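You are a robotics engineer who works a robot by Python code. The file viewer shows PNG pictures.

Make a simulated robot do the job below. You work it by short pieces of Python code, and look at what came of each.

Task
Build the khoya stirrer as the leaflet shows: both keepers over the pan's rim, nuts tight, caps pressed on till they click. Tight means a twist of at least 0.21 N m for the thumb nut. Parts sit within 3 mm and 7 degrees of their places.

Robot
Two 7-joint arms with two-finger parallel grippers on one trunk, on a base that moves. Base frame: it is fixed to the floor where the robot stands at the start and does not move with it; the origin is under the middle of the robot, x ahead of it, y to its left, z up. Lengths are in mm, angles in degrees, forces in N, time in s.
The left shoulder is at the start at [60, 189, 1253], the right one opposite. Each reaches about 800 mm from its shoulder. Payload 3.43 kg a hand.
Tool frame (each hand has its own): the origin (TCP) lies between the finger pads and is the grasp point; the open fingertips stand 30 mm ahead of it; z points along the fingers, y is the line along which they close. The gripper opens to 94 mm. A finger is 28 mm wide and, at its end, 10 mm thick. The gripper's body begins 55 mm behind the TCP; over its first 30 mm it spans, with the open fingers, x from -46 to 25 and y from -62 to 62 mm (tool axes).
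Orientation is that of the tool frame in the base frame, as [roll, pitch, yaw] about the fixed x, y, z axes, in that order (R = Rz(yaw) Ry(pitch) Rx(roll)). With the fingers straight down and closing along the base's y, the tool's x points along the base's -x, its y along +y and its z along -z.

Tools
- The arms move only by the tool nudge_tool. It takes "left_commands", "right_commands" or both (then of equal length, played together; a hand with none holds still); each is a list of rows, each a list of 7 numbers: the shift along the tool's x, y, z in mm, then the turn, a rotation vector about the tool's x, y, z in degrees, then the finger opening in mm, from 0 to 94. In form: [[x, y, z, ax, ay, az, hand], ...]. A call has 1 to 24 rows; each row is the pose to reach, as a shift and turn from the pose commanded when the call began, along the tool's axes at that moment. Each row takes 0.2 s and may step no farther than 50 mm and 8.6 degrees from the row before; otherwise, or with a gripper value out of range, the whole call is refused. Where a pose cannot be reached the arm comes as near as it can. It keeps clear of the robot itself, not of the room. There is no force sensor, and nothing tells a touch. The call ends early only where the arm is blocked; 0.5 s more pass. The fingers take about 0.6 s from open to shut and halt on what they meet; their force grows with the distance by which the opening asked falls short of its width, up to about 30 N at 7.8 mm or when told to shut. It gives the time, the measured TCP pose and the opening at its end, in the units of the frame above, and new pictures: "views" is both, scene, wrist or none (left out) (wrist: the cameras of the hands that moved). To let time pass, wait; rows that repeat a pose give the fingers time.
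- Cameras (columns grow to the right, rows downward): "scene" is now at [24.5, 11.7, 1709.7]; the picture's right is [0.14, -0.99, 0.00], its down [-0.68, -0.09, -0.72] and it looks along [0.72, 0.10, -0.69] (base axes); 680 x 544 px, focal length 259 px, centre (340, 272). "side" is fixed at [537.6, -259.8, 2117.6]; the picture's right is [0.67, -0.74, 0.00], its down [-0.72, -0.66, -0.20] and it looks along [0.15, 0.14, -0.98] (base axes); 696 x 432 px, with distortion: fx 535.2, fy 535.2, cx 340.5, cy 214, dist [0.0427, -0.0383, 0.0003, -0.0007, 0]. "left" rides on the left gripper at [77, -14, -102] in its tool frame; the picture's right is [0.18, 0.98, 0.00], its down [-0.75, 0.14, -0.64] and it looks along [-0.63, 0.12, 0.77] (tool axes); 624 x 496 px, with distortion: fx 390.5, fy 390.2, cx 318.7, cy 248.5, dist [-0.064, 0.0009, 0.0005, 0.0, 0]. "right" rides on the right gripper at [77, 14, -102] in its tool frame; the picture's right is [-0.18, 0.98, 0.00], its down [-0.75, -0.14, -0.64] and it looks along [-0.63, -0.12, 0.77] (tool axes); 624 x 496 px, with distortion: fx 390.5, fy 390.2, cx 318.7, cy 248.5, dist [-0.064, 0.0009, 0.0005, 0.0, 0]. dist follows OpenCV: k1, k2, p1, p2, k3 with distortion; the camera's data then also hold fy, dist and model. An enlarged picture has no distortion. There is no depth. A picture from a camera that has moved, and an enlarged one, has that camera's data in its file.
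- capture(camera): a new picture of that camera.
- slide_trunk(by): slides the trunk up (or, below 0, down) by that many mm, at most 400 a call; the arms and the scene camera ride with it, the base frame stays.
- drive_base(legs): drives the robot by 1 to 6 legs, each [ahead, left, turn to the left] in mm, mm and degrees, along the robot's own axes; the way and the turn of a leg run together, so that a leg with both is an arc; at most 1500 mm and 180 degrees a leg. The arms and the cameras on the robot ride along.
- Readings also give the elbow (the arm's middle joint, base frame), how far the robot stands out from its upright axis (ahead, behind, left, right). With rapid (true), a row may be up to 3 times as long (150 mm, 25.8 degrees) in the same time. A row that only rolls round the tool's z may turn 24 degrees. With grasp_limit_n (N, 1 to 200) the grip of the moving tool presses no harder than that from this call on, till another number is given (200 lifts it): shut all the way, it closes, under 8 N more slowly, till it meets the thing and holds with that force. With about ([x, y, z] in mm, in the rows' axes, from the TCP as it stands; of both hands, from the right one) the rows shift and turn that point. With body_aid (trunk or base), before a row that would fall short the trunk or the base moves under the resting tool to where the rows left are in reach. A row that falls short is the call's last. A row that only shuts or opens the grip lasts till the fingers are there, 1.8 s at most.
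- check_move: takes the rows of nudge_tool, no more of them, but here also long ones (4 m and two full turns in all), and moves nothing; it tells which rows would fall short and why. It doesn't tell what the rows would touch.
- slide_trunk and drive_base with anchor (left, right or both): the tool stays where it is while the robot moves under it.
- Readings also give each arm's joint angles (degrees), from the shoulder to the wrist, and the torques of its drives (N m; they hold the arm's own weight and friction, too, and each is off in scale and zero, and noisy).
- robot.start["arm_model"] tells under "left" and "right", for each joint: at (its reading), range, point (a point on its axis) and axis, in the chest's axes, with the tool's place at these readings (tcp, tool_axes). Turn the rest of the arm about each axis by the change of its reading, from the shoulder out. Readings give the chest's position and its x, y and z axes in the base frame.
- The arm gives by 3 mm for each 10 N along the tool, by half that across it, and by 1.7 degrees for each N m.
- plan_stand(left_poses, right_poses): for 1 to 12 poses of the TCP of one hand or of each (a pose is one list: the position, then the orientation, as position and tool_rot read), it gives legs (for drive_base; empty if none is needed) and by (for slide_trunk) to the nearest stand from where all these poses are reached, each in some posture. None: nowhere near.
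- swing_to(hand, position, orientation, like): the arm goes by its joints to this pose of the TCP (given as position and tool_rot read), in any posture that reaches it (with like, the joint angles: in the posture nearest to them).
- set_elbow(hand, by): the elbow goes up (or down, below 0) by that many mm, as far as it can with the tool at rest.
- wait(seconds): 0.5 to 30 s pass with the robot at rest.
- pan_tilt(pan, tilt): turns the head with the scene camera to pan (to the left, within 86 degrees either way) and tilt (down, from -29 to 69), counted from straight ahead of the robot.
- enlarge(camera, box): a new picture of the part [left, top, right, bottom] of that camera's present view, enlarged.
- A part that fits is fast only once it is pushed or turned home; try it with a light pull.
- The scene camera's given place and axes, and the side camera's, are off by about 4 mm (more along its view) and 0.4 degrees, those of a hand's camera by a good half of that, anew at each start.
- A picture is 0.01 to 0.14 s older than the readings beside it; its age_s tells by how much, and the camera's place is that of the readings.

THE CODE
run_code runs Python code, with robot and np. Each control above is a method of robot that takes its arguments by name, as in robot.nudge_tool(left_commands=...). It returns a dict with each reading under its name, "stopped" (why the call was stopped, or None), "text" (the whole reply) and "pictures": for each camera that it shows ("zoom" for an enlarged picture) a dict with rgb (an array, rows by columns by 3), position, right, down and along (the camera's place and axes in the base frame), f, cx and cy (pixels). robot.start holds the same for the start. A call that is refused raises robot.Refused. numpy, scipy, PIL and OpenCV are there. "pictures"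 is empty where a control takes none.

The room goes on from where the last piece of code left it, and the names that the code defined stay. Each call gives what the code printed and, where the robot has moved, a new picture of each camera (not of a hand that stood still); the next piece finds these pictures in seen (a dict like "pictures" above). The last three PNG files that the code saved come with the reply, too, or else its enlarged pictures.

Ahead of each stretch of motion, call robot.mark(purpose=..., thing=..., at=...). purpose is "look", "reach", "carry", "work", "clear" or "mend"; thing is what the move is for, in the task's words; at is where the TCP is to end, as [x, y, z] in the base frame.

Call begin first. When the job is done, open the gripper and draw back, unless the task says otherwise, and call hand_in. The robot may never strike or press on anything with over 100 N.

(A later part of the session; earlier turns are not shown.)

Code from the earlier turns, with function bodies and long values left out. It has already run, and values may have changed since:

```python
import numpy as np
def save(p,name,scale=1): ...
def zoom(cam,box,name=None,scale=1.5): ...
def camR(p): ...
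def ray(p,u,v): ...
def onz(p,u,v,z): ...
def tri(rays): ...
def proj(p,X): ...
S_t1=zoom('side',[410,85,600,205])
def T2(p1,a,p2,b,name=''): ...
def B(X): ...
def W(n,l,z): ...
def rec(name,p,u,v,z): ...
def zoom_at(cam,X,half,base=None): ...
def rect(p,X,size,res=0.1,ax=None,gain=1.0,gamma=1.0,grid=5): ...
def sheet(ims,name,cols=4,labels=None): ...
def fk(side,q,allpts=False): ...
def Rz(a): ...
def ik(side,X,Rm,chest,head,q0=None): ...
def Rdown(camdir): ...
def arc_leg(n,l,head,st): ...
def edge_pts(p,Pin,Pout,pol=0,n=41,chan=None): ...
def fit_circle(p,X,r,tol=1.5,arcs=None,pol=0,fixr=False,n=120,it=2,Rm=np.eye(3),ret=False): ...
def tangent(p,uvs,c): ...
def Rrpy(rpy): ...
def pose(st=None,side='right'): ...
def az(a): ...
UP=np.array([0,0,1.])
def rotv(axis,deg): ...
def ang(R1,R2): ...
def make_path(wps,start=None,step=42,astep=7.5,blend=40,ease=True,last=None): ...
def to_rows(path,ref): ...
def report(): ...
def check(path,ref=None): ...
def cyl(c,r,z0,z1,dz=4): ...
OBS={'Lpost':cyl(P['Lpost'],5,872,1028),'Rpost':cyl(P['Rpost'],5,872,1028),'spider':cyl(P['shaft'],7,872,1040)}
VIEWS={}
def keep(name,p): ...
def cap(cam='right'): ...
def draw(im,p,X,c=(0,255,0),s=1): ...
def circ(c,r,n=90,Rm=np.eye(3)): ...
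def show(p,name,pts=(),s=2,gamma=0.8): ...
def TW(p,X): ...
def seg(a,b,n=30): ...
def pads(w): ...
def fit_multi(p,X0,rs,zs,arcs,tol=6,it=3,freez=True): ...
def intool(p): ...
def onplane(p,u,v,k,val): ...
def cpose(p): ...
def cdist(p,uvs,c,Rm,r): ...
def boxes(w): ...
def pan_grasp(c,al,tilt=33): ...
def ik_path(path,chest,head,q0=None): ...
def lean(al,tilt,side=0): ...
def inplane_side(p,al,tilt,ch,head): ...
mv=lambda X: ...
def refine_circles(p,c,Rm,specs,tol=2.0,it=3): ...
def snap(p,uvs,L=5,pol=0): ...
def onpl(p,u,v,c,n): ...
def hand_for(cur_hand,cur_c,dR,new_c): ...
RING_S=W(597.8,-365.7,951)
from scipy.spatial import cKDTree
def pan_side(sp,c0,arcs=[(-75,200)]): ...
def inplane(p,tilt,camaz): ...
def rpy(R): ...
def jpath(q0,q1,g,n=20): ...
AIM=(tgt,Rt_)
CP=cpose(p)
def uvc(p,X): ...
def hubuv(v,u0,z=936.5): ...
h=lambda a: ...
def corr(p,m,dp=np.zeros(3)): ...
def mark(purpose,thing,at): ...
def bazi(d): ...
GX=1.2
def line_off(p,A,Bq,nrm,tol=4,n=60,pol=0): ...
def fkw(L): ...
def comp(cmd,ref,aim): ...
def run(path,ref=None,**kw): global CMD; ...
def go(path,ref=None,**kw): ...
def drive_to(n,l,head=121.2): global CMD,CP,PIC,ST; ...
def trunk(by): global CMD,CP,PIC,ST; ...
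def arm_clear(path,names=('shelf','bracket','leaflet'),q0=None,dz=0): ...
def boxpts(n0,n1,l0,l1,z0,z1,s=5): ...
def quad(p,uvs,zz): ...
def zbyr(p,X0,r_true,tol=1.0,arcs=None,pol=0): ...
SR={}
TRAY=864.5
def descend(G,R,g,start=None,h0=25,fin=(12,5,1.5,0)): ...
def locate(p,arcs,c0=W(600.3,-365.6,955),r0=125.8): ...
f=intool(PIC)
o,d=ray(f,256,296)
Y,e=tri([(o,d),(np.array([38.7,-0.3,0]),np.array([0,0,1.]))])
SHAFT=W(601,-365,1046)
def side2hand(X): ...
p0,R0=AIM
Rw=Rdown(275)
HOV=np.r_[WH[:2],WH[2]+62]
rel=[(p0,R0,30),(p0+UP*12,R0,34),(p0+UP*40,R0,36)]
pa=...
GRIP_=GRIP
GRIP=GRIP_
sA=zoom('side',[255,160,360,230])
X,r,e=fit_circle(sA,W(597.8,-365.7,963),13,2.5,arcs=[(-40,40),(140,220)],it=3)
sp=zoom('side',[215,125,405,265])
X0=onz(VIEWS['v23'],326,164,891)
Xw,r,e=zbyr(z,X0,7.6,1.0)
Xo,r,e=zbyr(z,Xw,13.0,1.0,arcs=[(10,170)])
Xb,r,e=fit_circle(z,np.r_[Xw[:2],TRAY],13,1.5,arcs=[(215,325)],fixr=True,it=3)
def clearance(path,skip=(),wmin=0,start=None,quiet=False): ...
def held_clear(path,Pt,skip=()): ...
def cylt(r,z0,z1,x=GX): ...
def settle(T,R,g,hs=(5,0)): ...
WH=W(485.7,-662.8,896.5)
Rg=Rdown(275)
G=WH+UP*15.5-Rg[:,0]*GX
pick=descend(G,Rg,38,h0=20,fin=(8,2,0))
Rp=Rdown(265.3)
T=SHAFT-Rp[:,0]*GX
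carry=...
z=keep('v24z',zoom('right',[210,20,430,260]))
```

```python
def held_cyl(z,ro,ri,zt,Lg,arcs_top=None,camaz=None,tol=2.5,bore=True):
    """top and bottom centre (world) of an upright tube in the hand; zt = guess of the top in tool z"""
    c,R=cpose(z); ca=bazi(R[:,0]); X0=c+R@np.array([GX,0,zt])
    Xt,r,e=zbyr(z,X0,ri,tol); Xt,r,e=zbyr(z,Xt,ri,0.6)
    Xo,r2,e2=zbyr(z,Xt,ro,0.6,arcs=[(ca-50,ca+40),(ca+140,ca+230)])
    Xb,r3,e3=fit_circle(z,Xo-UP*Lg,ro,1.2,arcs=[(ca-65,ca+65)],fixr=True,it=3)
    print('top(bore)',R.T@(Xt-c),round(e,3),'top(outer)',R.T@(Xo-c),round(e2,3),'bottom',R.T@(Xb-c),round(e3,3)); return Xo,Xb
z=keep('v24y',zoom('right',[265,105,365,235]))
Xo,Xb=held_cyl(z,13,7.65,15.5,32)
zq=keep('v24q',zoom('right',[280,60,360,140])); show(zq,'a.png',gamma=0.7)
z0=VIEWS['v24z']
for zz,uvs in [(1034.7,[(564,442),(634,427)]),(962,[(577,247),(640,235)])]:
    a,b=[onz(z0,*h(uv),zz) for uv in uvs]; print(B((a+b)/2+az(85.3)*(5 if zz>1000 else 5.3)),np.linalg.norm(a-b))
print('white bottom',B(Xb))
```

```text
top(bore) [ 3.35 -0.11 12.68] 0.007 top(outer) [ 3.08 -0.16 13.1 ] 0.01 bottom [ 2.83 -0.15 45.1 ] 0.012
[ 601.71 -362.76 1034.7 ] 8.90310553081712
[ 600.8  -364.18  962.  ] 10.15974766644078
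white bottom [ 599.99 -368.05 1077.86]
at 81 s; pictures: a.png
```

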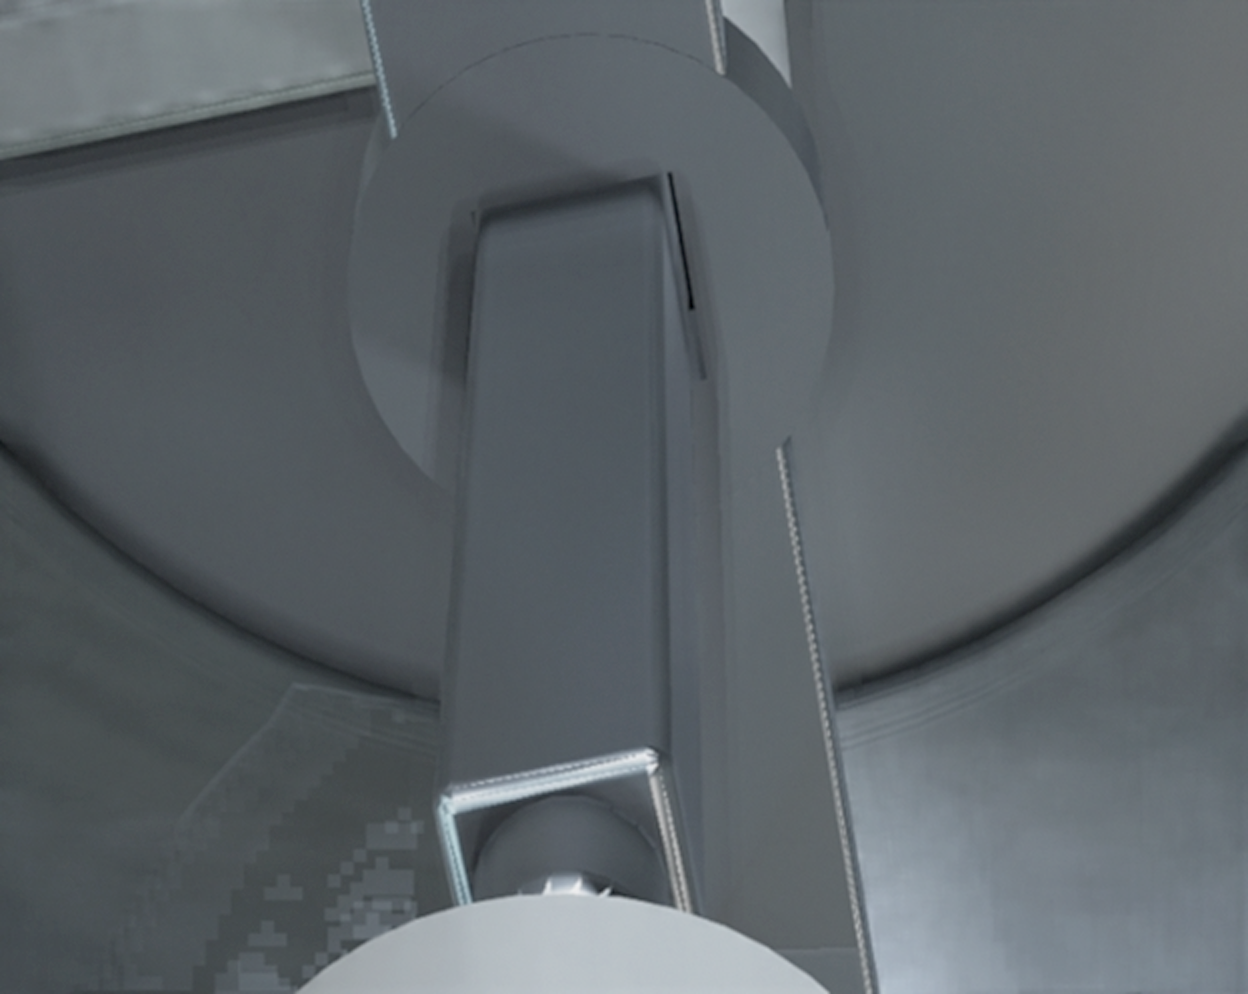

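```python
zq=VIEWS['v24q']
Xs,r,e=fit_circle(zq,onz(zq,*h((567,890)),1034.7),3.9,0.5,arcs=[(190,350)],it=2); print('stub base',B(Xs),r,e)
Xh,r,e=fit_circle(zq,W(600.8,-364.2,962),13,0.8,arcs=[(-45,40),(150,210)],it=3); print('hub',B(Xh),r,e)
a,b=onz(zq,*h((447,800)),1034.4),onz(zq,*h((652,757)),1034.4); Xq=(a+b)/2+az(85.3)*np.linalg.norm(a-b)/2; print('square',B(Xq),np.linalg.norm(a-b),bazi(a-b))
top=(Xq+Xs)/2; DSH=top-Xh; d=top-Xb; d[2]=1034.7+3.5-Xb[2]; print(B(d))
p0,R0=CP; T=p0+d; R1=Rdown(265.3); T=T+(R0-R1)@(R0.T@(Xb-p0))
pa=[(T+UP*27,R1,0),(T+UP*15,R1,0),(T+UP*7,R1,0),(T+UP*2.5,R1,0),(T,R1,0)]
bt=R0.T@(Xb-p0)
go(pa,name='v25',chk=False)
zq=keep('v25q',zoom('right',[265,50,375,235]))
Xh2,r,e=fit_circle(zq,Xh,13,2.0,arcs=[(-45,20),(170,210)],it=3); print('hub',B(Xh2),r,e); print('miss',B(Xh2+DSH-(CP[0]+CP[1]@bt))); show(zq,'a.png',[circ(Xh2,13)],s=1);
```

```text
stub base [ 601.84 -362.87 1034.7 ] 3.899108328631864 0.029975611959548232
hub [ 601.05 -364.31  962.  ] 13.069259740859357 0.014438492473085596
square [ 601.74 -363.04 1034.4 ] 8.735048355999831 -3.161396925581294
[  1.8    5.09 -39.66]
t 81.8 at [ 604.18 -358.63 1082.  ] cam err [ 2.32  1.49 -1.3 ] [-0.22  0.1   0.1 ] tcp err [ 0.35 -0.27 -1.7 ] w 24.7 
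 q [39.6, 27.0, 25.0, 100.8, 0.4, 27.3, -35.3] tq [0.0, -11.25, -8.38, -4.09, -0.04, -0.05, -0.06]
 e(cam-cmd) [-0.11  0.77 -2.5 ] [-0.07  0.06  0.  ]
hub [ 602.44 -363.36  962.  ] 12.98428222423128 0.027347308409538584
miss [-0.74 -0.48 -2.36]
at 82 s; pictures: scene, right, side, a.png
```

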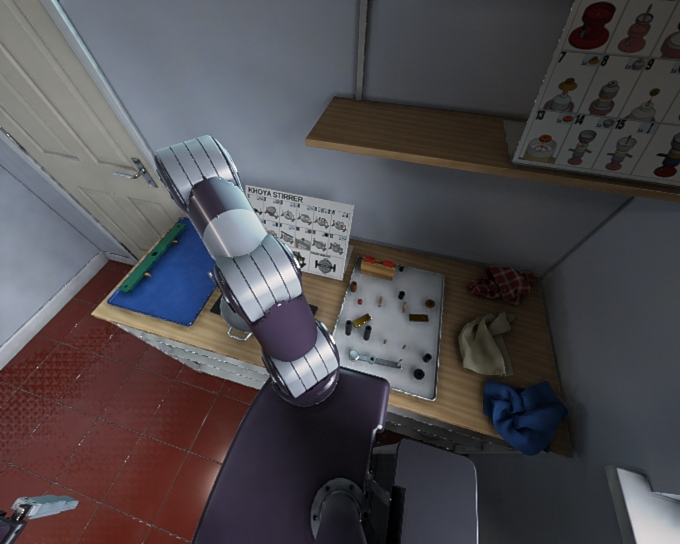

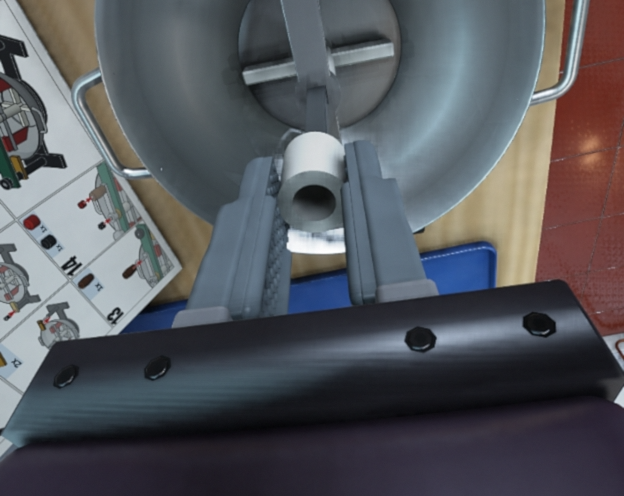

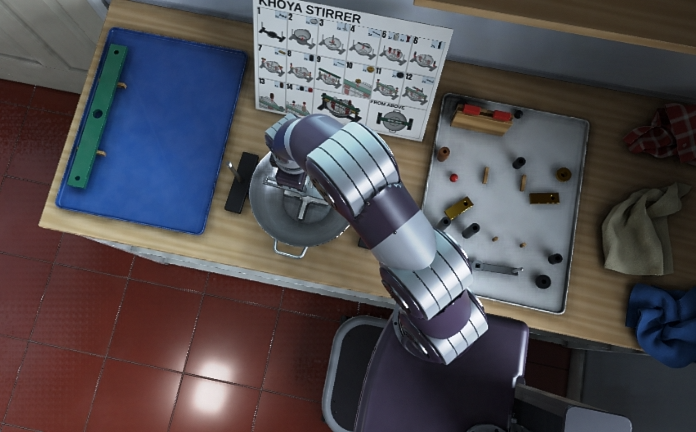

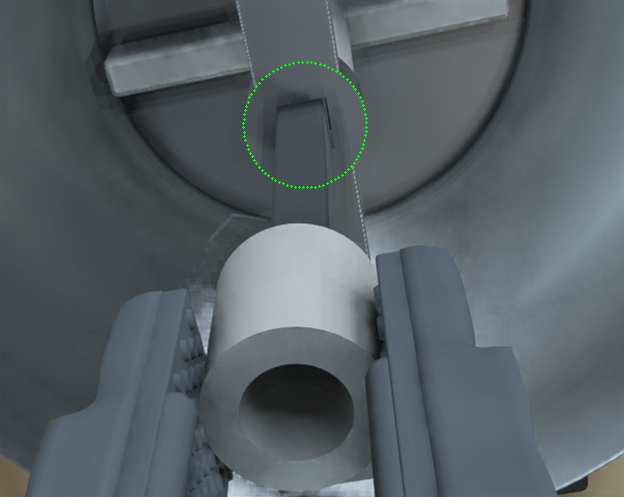

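```python
def enter(miss,depth,g=0,R=None,name=None):
    p0,R0=CP; R=R0 if R is None else R; p1=p0+np.r_[miss[:2],0]
    go([(p1,R,g),(p1-UP*depth*0.25,R,g),(p1-UP*depth*0.6,R,g),(p1-UP*depth,R,g)],chk=False,name=name)
    lag=CP[0][2]-AIM[0][2]; print('lag',round(lag,1)); return lag
def slide_to(zend,g=0,name=None):
    p0,R0=AIM; d=CP[0][2]-zend; xs=[x for x in (8,24,44,66,90) if x<d-16]+[x for x in (d-11,d-4,d-1,d) if x>0]
    go([(p0-UP*x,R0,g) for x in xs],ref=AIM,name=name); lag=CP[0][2]-zend; print('lag',round(lag,1)); return lag
lag=enter(W(-0.74,-0.48,0),9)
if lag<2.5:
    slide_to(962+45.1+1.0,name='v26')
z=keep('v26z',zoom('right',[215,70,425,300])); show(z,'a.png',s=1);
```

```text
t 83.1 at [ 603.25 -359.94 1072.96] cam err [-0.19 -0.83 -0.05] [ 0.02 -0.04  0.06] tcp err [-1.68 -1.24 -1.1 ] w 24.7 
 q [39.7, 28.1, 25.5, 100.3, 0.4, 26.1, -35.4] tq [0.19, -11.56, -8.79, -4.34, 0.02, -0.14, -0.08]
 e(cam-cmd) [-0.31 -0.07 -2.54] [-0.05  0.03  0.07]
lag -0.0
t 84.7 at [ 603.36 -357.9  1008.97] cam err [-0.08  1.21  0.82] [-0.01 -0.2  -0.01] tcp err [-0.97  0.31  1.15] w 24.7 
 q [39.6, 36.9, 28.9, 95.6, 0.5, 18.6, -35.5] tq [-0.03, -11.38, -8.08, -3.34, -0.04, -0.05, -0.05]
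 e(cam-cmd) [-0.28  1.9  -1.67] [-0.08 -0.13 -0.01]
lag 0.9
at 85 s; pictures: scene, right, side, a.png
```

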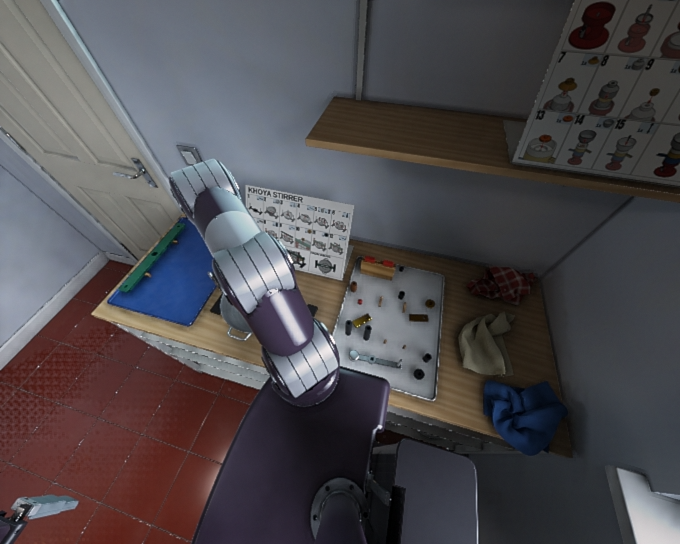

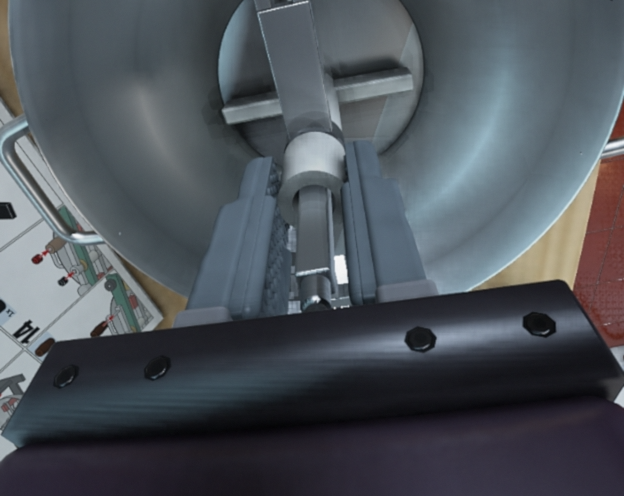

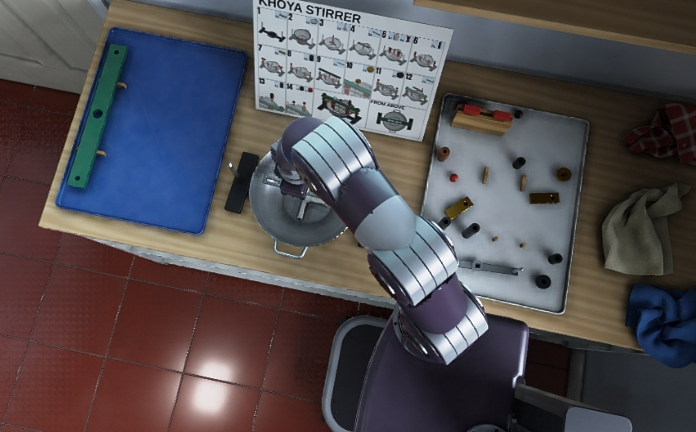

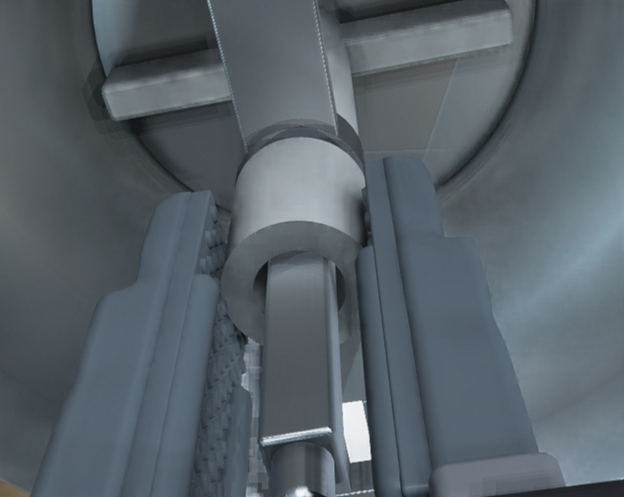

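```python
OBS['whiteon']=cyl(SHAFT,13,962,994)
BR=W(865.5,-772,961); BLf=W(866.5,-702,961)
p0,R0=AIM; Rb=Rdown(269); HOV=BR+UP*55
rel=[(p0-UP*0.5,R0,38),(p0+UP*14,R0,40),(p0+UP*45,R0,40)]
pa=make_path([(p0+UP*92,R0,38),(W(660,-520,1095),Rb,36),(W(800,-740,1040),Rb,32),(HOV+UP*12+W(-12,0,0),Rb,32)],start=rel[-1],blend=22)+settle(HOV,Rb,32,(4,0))
arm_clear(rel+pa); arm_clear([(BR+UP*d,Rb,14) for d in (20,60,95)],q0=np.array([104,70,0,65,0,45,-105.])); arm_clear([(BLf+UP*d,Rb,14) for d in (20,60,95)],q0=np.array([96,70,0,65,0,45,-97.]))
assert clearance(rel+pa,skip=('arm','whiteon'),wmin=36)>9
mark('clear','white spacer',rel[-1][0]); run(rel,ref=AIM,views='none',quiet=True)
mark('reach','red blade',BR+UP*20); go(pa,ref=AIM,name='v27')
z=keep('v27z',zoom('right',[230,90,420,300])); show(z,'a.png',gamma=0.6);
```

```text
arm {'shelf': (23, 17), 'bracket': (94, 12), 'leaflet': (134, 19)} ik err 0.0 q end [ 104.   62.   12.   62.   -0.   45. -103.] j6 19.0 45.0 j7 -103.0 -35.0
arm {'shelf': (10, 2), 'bracket': (113, 2), 'leaflet': (128, 0)} ik err 0.0 q end [ 104.   62.   -0.   71.   -0.   47. -103.] j6 42.0 47.0 j7 -103.0 -103.0
arm {'shelf': (5, 2), 'bracket': (62, 2), 'leaflet': (64, 0)} ik err 0.0 q end [ 96.  59.   1.  75.  -0.  45. -95.] j6 39.0 45.0 j7 -95.0 -95.0
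hand {'shaft': (9.4, 'f1b', 0), 'bladeR': (22.5, 'f2', 19)}
t 90.1 at [ 865.3  -772.2  1016.84] cam err [-0.2  -0.2   0.84] [ 0.06 -0.16 -0.04] tcp err [-3.13 -1.63  1.6 ] w 32.8 
 q [103.9, 59.8, 13.6, 62.2, 0.3, 44.2, -103.3] tq [0.14, -15.69, -10.01, -5.67, -0.04, -0.06, -0.07]
 e(cam-cmd) [-0.41  0.49 -1.56] [-0.01 -0.1  -0.03]
at 90 s; pictures: scene, right, side, a.png
```

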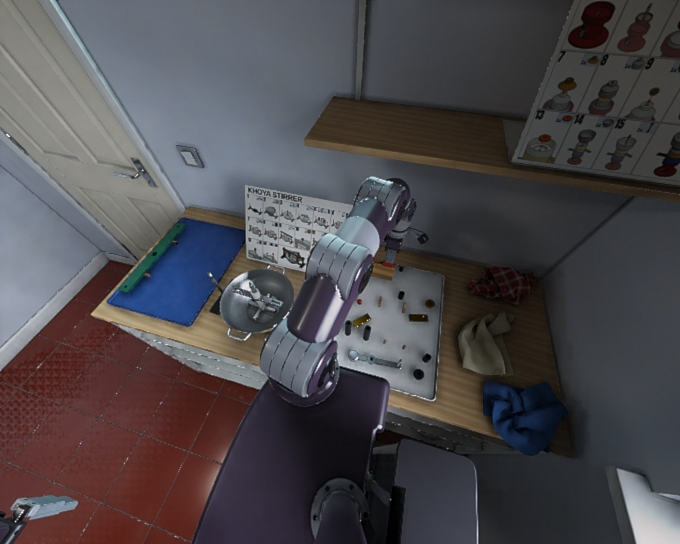

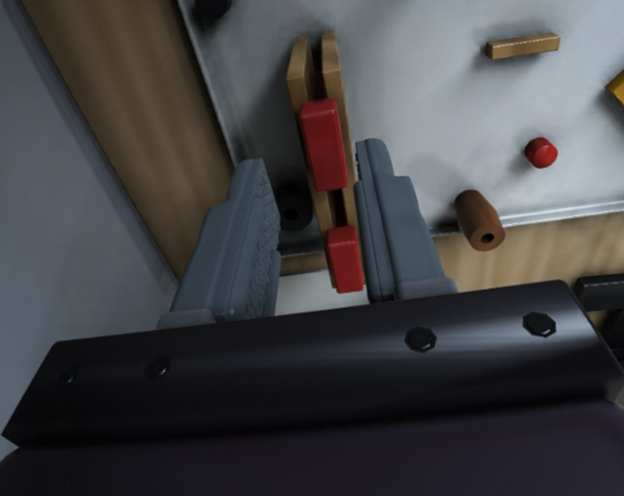

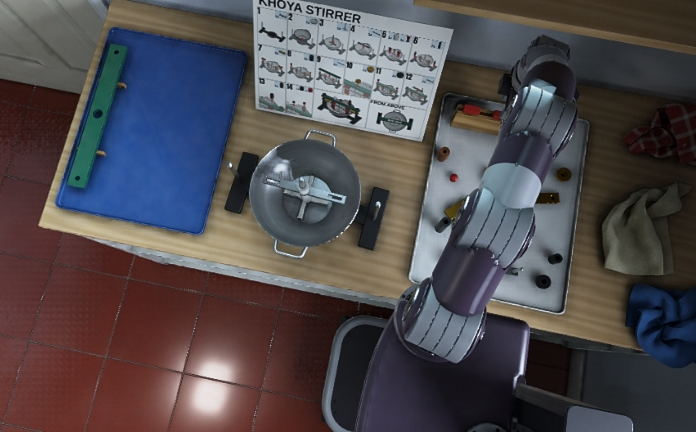

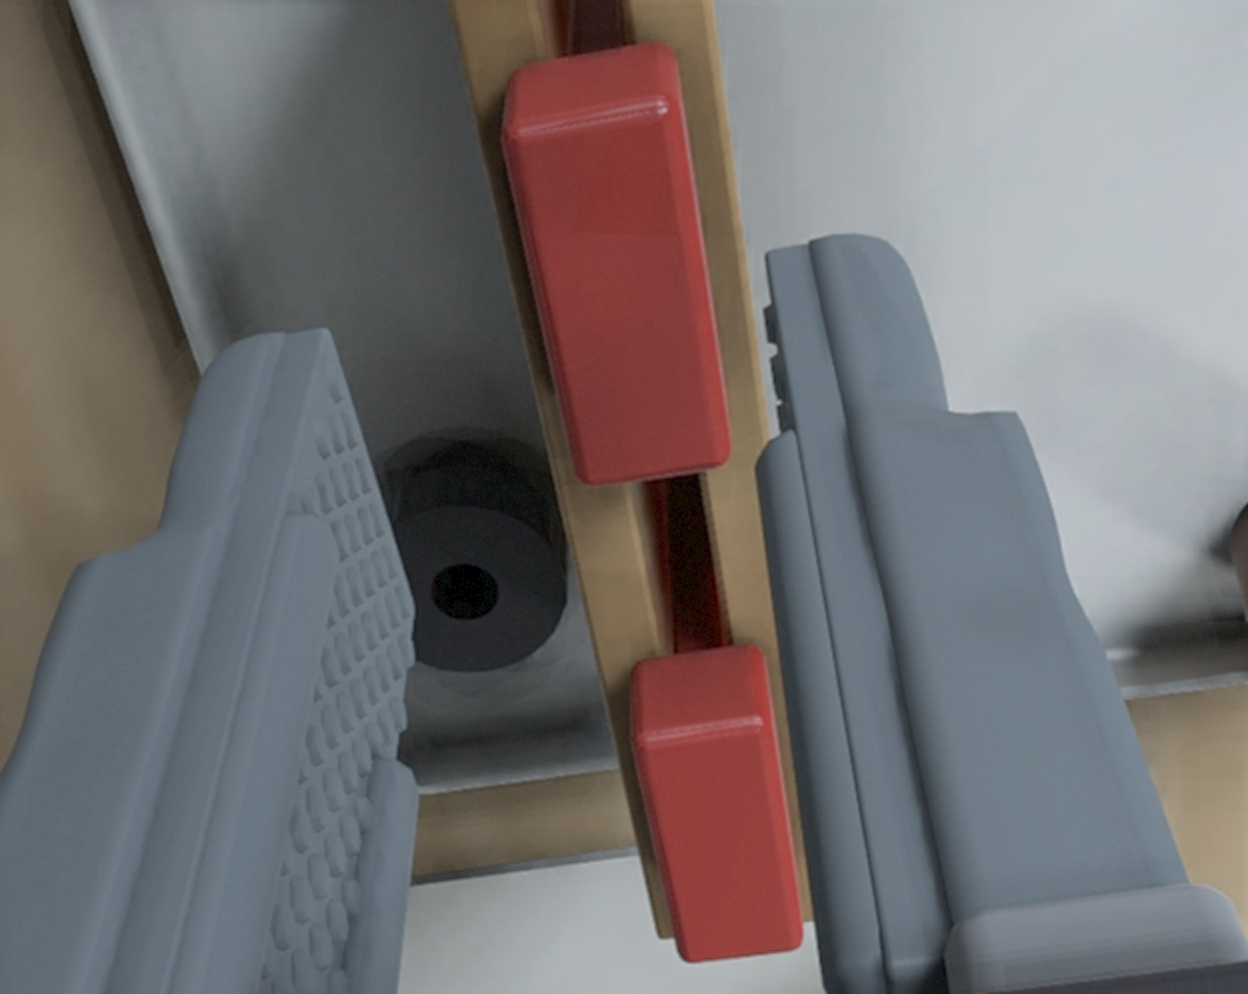

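```python
z=VIEWS['v27z']
for zz in (958,961,964):
    a=quad(z,[(507,137),(675,107),(730,467),(582,485)],zz); b=quad(z,[(637,743),(768,719),(802,949),(685,963)],zz)
    print(zz,B(a.mean(0)),np.linalg.norm(a-np.roll(a,1,0),axis=1),B(b.mean(0)),np.linalg.norm(b-np.roll(b,1,0),axis=1),'spacing',np.linalg.norm(a.mean(0)-b.mean(0)),'az',bazi(b.mean(0)-a.mean(0)),bazi(a[2]+a[3]-a[0]-a[1]))
    o,d=ray(z,*h((590,52))); print('  head bottom',B(tri([(o,d),((a[0]+a[1])/2,UP)])[0]))
print('side spacing',[B(onz(S_t1,u/2,v/2,965)) for u,v in [(407,139),(523,159),(623,183),(741,203)]])
z2=keep('v27r',zoom('right',[270,20,380,130])); 
cs=zoom('scene',[350,235,430,299]); sheet([show(z2,None,s=1,gamma=0.55),show(cs,None,s=1,gamma=0.55)],'a.png',2)
X,r,e=zbyr(z,onz(z,*h((465,591)),884),5.3,1.0); print('nut2',B(X),r,e)
```

```text
958 [ 861.83 -770.4   958.  ] [36.86 15.21 37.43 15.2 ] [ 863.64 -698.83  958.  ] [37.12 15.21 38.06 14.95] spacing 71.58943419647497 az 88.55435371317745 88.6201939906232
  head bottom [ 861.44 -788.98  940.19]
961 [ 861.58 -771.88  961.  ] [36.17 14.93 36.73 14.92] [ 863.35 -701.65  961.  ] [36.43 14.92 37.35 14.67] spacing 70.24880808792669 az 88.55435371317735 88.62019399062311
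  head bottom [ 861.19 -790.11  943.53]
964 [ 861.33 -773.35  964.  ] [35.48 14.64 36.03 14.63] [ 863.06 -704.47  964.  ] [35.73 14.64 36.64 14.39] spacing 68.9081819793785 az 88.55435371317743 88.62019399062319
  head bottom [ 860.95 -791.24  946.86]
side spacing [array([ 867.18, -683.65,  965.  ]), array([ 867.59, -720.64,  965.  ]), array([ 865.69, -752.78,  965.  ]), array([ 866.22, -790.23,  965.  ])]
nut2 [ 902.25 -690.95  882.21] 5.259785176536263 0.0025587431553661943
at 90 s; pictures: a.png
```

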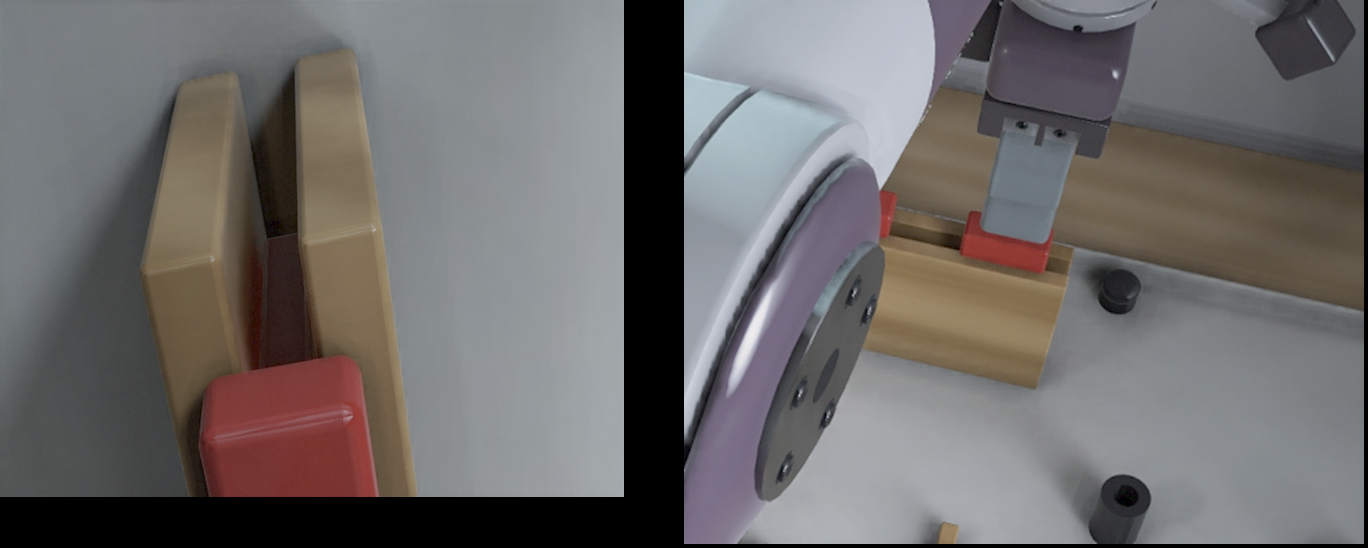

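```python
z2=VIEWS['v27r']; BR=W(861.45,-772.6,962.5); BLf=W(863.2,-703.1,962.5)
o,d=ray(z2,285,236); print('near edge ends at',B(tri([(o,d),(BR+az(268.6)*15,UP)])[0]))
Rg=Rdown(268.6); G=BR+UP*18-Rg[:,0]*GX; del OBS['bladeR']
pick=descend(G,Rg,27,h0=18,fin=(7,2,0))
up=[(G,Rg,0)]+[(G+UP*d,Rg,0) for d in (5,20,42,64,78,84)]
assert clearance(pick+up,wmin=15,skip=('rack',))>8; arm_clear(pick+up)
mark('reach','red blade',G); run(pick,ref=CP,views='none',quiet=True)
mark('carry','red blade',np.r_[(SHAFT+az(85.3)*72)[:2],996]); go(up,ref=AIM,name='v28')
z2=keep('v28z',zoom('right',[250,40,400,270])); cs=zoom('scene',[345,220,435,292]); sheet([show(z2,None,s=1,gamma=0.55),show(cs,None,s=1,gamma=0.55)],'a.png',2)
```

```text
near edge ends at [ 861.19 -787.62  889.81]
hand {}
arm {'shelf': (10, 10), 'bracket': (114, 10), 'leaflet': (129, 4)} ik err 0.0 q end [ 104.   54.   13.   65.   -0.   48. -102.] j6 42.0 48.0 j7 -102.0 -102.0
t 93.9 at [ 859.5  -771.04 1064.44] cam err [-1.98  0.36 -0.06] [ 0.02 -0.18  0.04] tcp err [-2.79  0.    0.2 ] w 14.9 
 q [103.8, 53.0, 13.4, 66.0, 0.2, 47.5, -102.7] tq [-0.1, -15.04, -10.25, -6.3, -0.14, -0.03, -0.03]
 e(cam-cmd) [-2.39  0.76 -1.62] [ 0.01 -0.28  0.  ]
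at 94 s; pictures: scene, right, side, a.png
```

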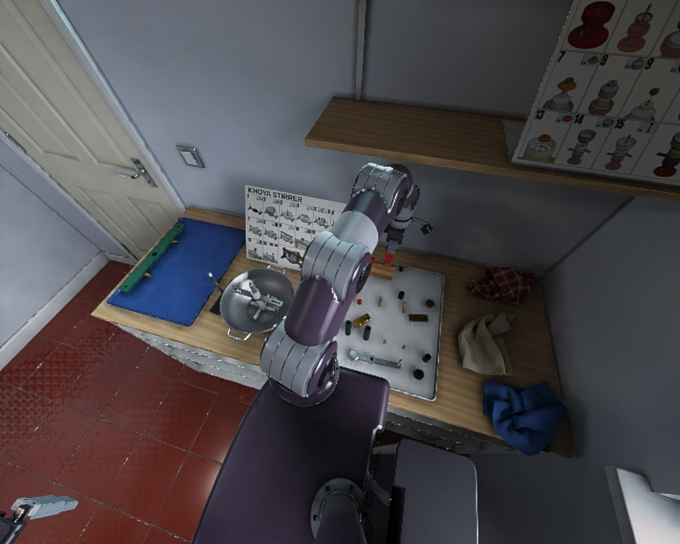

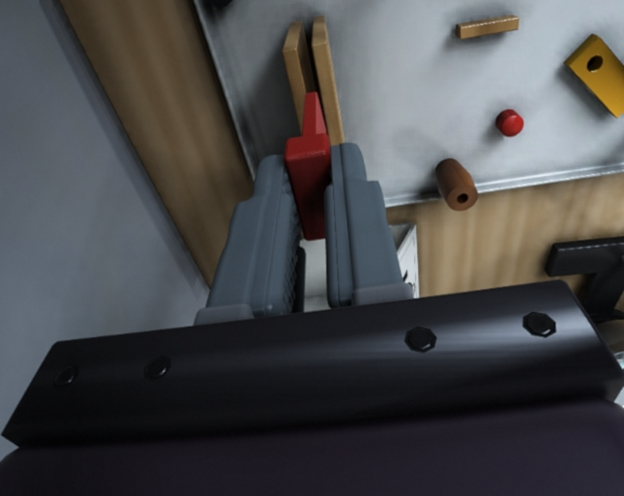

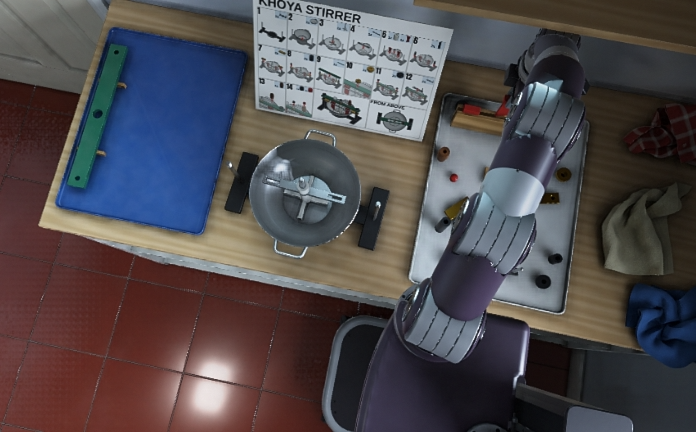

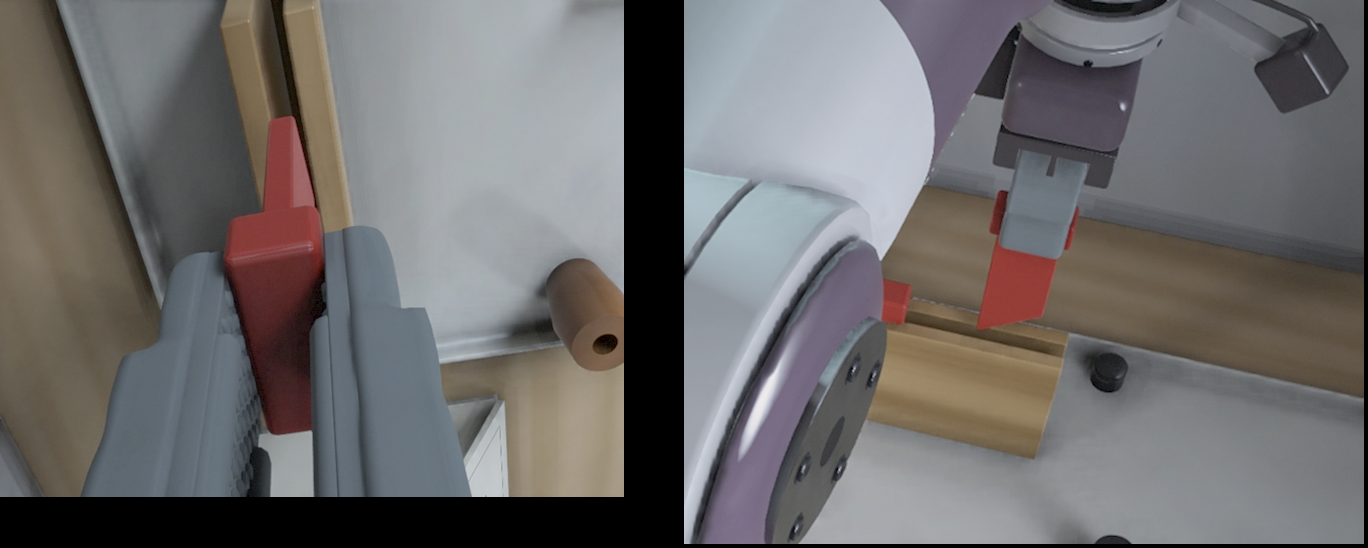

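```python
c,R=CP
u,v=proj(cap('scene'),c+R@np.array([0,0,60]))[0]; cs=zoom('scene',[int(u-25),int(v-20),int(u+25),int(v+20)])
im=rect(cs,c+R@np.array([0,2.5,60]),(70,120),0.15,ax=(R[:,0],R[:,2]),gamma=0.6)
zb=keep('v28b',zoom('right',[275,80,350,170])); sheet([im,show(zb,None,s=1,gamma=0.55)],'a.png',2)
f=intool(VIEWS['v28z'])
for zt in (16.5,18,19.5):
    Q=np.array([onplane(f,u,v,2,zt) for u,v in [(226,255),(323,241),(270,434)]]); print(zt,Q.round(1).tolist())
for x in (13,14,15,16): print(x,onplane(f,271,119,0,x),onplane(f,295,116,0,x))
```

```text
16.5 [[21.0, -6.6, 16.5], [20.5, 8.6, 16.5], [-15.3, -7.3, 16.5]]
18 [[20.3, -6.9, 18.0], [19.8, 8.5, 18.0], [-16.5, -7.6, 18.0]]
19.5 [[19.6, -7.2, 19.5], [19.1, 8.4, 19.5], [-17.6, -7.9, 19.5]]
13 [ 13.    -3.46 102.29] [ 13.     2.44 101.1 ]
14 [14.   -3.17 99.11] [14.    2.64 97.93]
15 [15.   -2.87 95.92] [15.    2.84 94.77]
16 [16.   -2.57 92.73] [16.    3.05 91.6 ]
at 94 s; pictures: a.png
```

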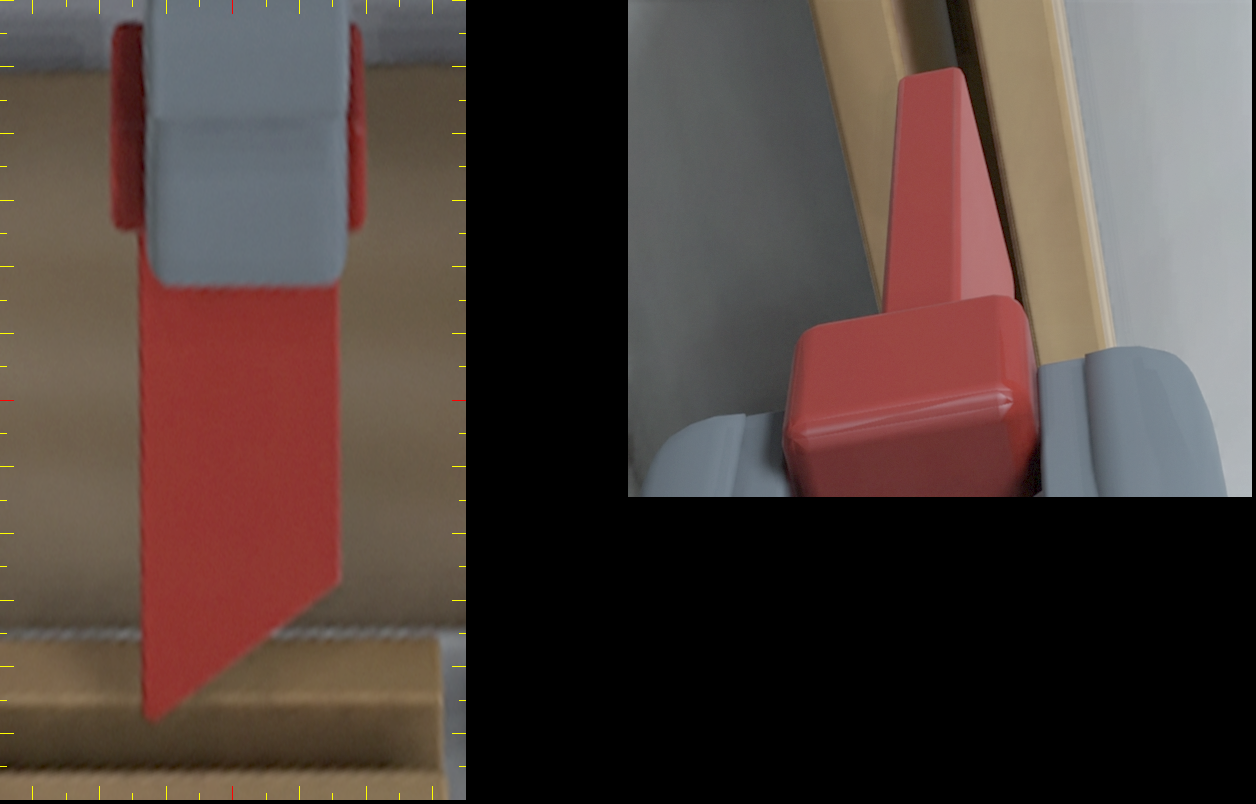

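```python
def side_arm():
    sA=zoom('side',[255,160,360,230]); X,r,e=fit_circle(sA,W(598,-365,994),13,2.5,arcs=[(-20,20),(130,260)],it=3)
    out=[]
    for s in (1,-1):
        A=W(598,-365,962)+az(85.6)*s*25; Bq=A+az(85.6)*s*25
        o=[line_off(sA,A+az(-4.4)*k*9,Bq+az(-4.4)*k*9,az(-4.4),3)[0] for k in (1,)]
        out.append(o[0])
    print('white top (side)',B(X),round(r,2),'bar yaw',-4.4+np.degrees((out[1]-out[0])/75),'far edge off',out); return sA
sA=side_arm()
Rp=Rdown(265.5); SLOTR=SHAFT+az(265.5)*72; SLOTR[2]=962; T=SLOTR+UP*(112+15)-Rp[:,0]*1.4+az(265.5)*3
p0,R0=AIM
pa=make_path([(p0+W(-70,10,8),R0,0),(W(690,-500,1108),Rp,0),(T+W(25,-8,16),Rp,0),(T+UP*10,Rp,0)],start=(p0,R0,0),blend=25)+settle(T,Rp,0,(3,0))
Pt=np.array([[x,0,zz] for x in (-14,1,16) for zz in range(34,113,6) if zz<=112-(x+14)*0.7])
assert clearance(pa,wmin=15)>10 and held_clear(pa,Pt,skip=('rack',))>9; arm_clear(pa)
go(pa,ref=AIM,name='v29')
z=keep('v29z',zoom('right',[270,40,360,140])); show(z,'a.png',gamma=0.7);
```

```text
white top (side) [ 597.91 -364.25  994.  ] 15.29 bar yaw -4.4536506234038304 far edge off [np.float64(2.4010541886603054), np.float64(2.330825686849478)]
hand {}
held {'arm': (14.0, 14)}
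arm {'shelf': (15, 0), 'bracket': (85, 5), 'leaflet': (155, 0)} ik err 0.0 q end [ 48.  16.  31. 112.  -0.  21. -43.] j6 21.0 44.0 j7 -103.0 -43.0
t 97.9 at [ 596.49 -438.42 1088.81] cam err [ 1.27 -0.05 -0.19] [-0.1   0.12 -0.27] tcp err [-1.48  0.69 -1.3 ] w 14.9 
 q [47.7, 15.4, 32.3, 111.6, -0.1, 20.7, -43.5] tq [0.05, -9.13, -7.74, -3.49, -0.16, -0.02, -0.03]
 e(cam-cmd) [ 0.67  0.15 -1.13] [-0.11  0.02 -0.31]
at 98 s; pictures: scene, right, side, a.png
```

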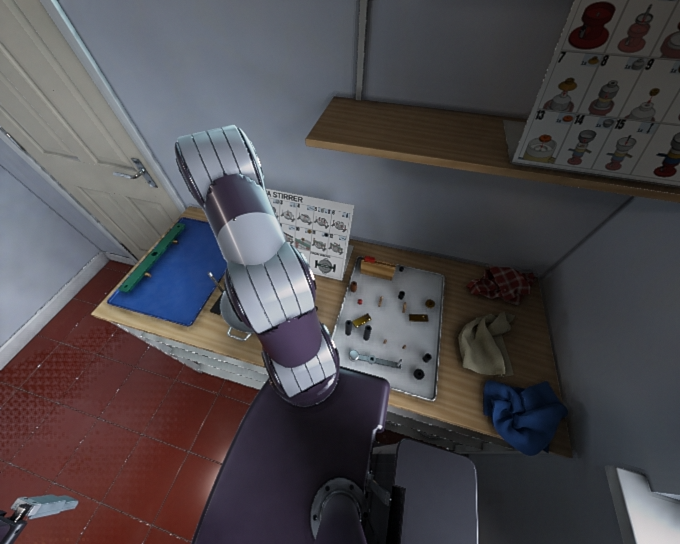

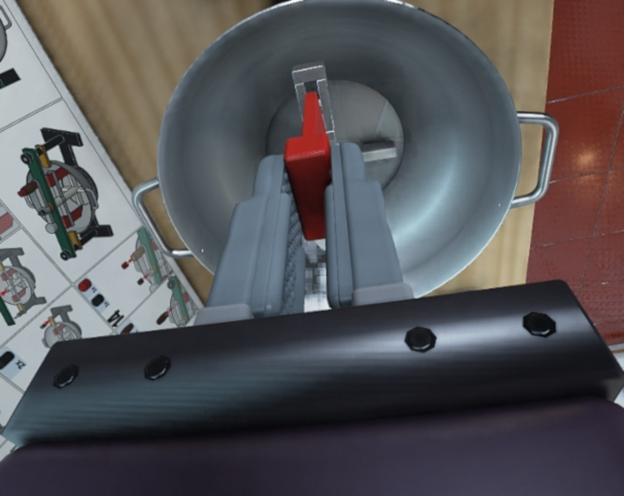

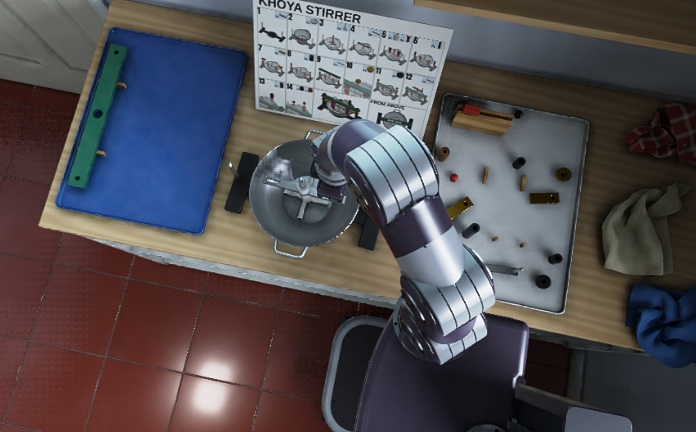

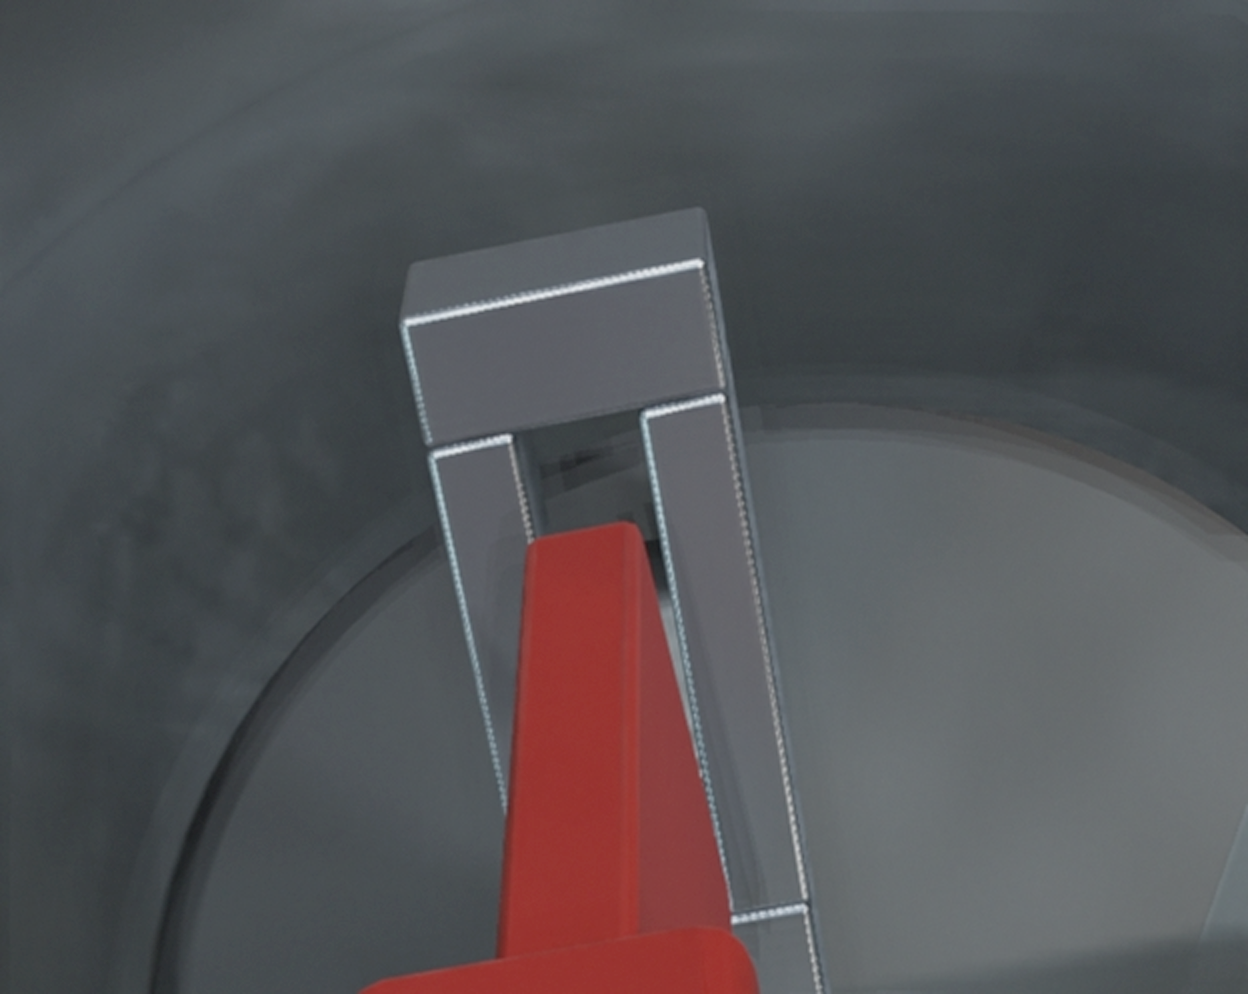

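```python
f=intool(VIEWS['v29z']); zs=CP[0][2]-962
S=np.array([onplane(f,*h(uv),2,zs) for uv in [(510,437),(644,414),(733,918),(404,323),(703,263),(806,907),(433,456),(722,398),(505,810)]]); print(S.round(2))
def ondiag(f,uv,x0,z0,sl=-0.7):
    o,d=ray(f,*h(uv)); t=(z0+sl*(o[0]-x0)-o[2])/(d[2]-sl*d[0]); return o+t*d
for uv in [(643,540),(670,645),(700,770),(730,905)]: print('diag',ondiag(f,uv,16.3,91.3))
for uv in [(527,552),(512,760),(498,950)]: print('left edge',onplane(f,*h(uv),0,16.0))
for uv in [(640,560),(638,760),(637,925)]: print('right edge',onplane(f,*h(uv),0,15.7))
print('bottom',onplane(f,*h((580,529)),0,16.2))
```

```text
[[ 11.11  -6.14 126.81]
 [ 10.93   1.84 126.81]
 [-20.31   1.65 126.81]
 [ 18.4  -10.81 126.81]
 [ 18.4    6.69 126.81]
 [-20.45   6.34 126.81]
 [ 10.9  -10.82 126.81]
 [ 10.96   6.48 126.81]
 [-10.74 -11.15 126.81]]
diag [14.93  2.71 92.26]
diag [ 7.72  2.76 97.31]
diag [ -1.72   2.72 103.91]
diag [-13.13   2.52 111.9 ]
left edge [16.   -3.02 90.48]
left edge [16.   -2.9  62.87]
left edge [16.   -2.83 42.58]
right edge [15.7   2.73 86.98]
right edge [15.7   2.78 60.91]
right edge [15.7   2.84 43.29]
bottom [16.2  -0.28 91.79]
at 98 s; pictures: none, as the robot has not moved
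```

```python
p0,R0=CP; R1=Rdown(265.5); T=p0+R0@np.array([-3.0,-2.0,0])-UP*12.5+(R0-R1)@np.array([0,0,112.]); 
go([(T+UP*7,R1,0),(T+UP*2.5,R1,0),(T,R1,0)],name='v30',chk=False)
def lines_rect(z,zs,x0,x1,y0=-14,y1=14,res=0.04,gamma=0.7):
    f=intool(z); X=np.array([(x0+x1)/2,(y0+y1)/2,zs]); return rect(f,X,(y1-y0,x1-x0),res,ax=(np.array([0,1.,0]),np.array([-1.,0,0])),gamma=gamma,grid=1)
z=keep('v30z',zoom('right',[275,55,355,145])); show(z,'a.png',gamma=0.7);
```

```text
t 98.8 at [ 596.55 -437.03 1074.32] cam err [-1.95 -1.23 -1.99] [0.29 0.12 0.34] tcp err [-3.87  0.15 -0.61] w 14.9 
 q [47.3, 17.2, 33.3, 110.5, -0.9, 18.6, -41.8] tq [-0.08, -9.26, -7.59, -3.34, -0.13, -0.05, -0.01]
 e(cam-cmd) [-1.32 -1.08 -3.12] [0.18 0.14 0.04]
at 99 s; pictures: scene, right, side, a.png
```

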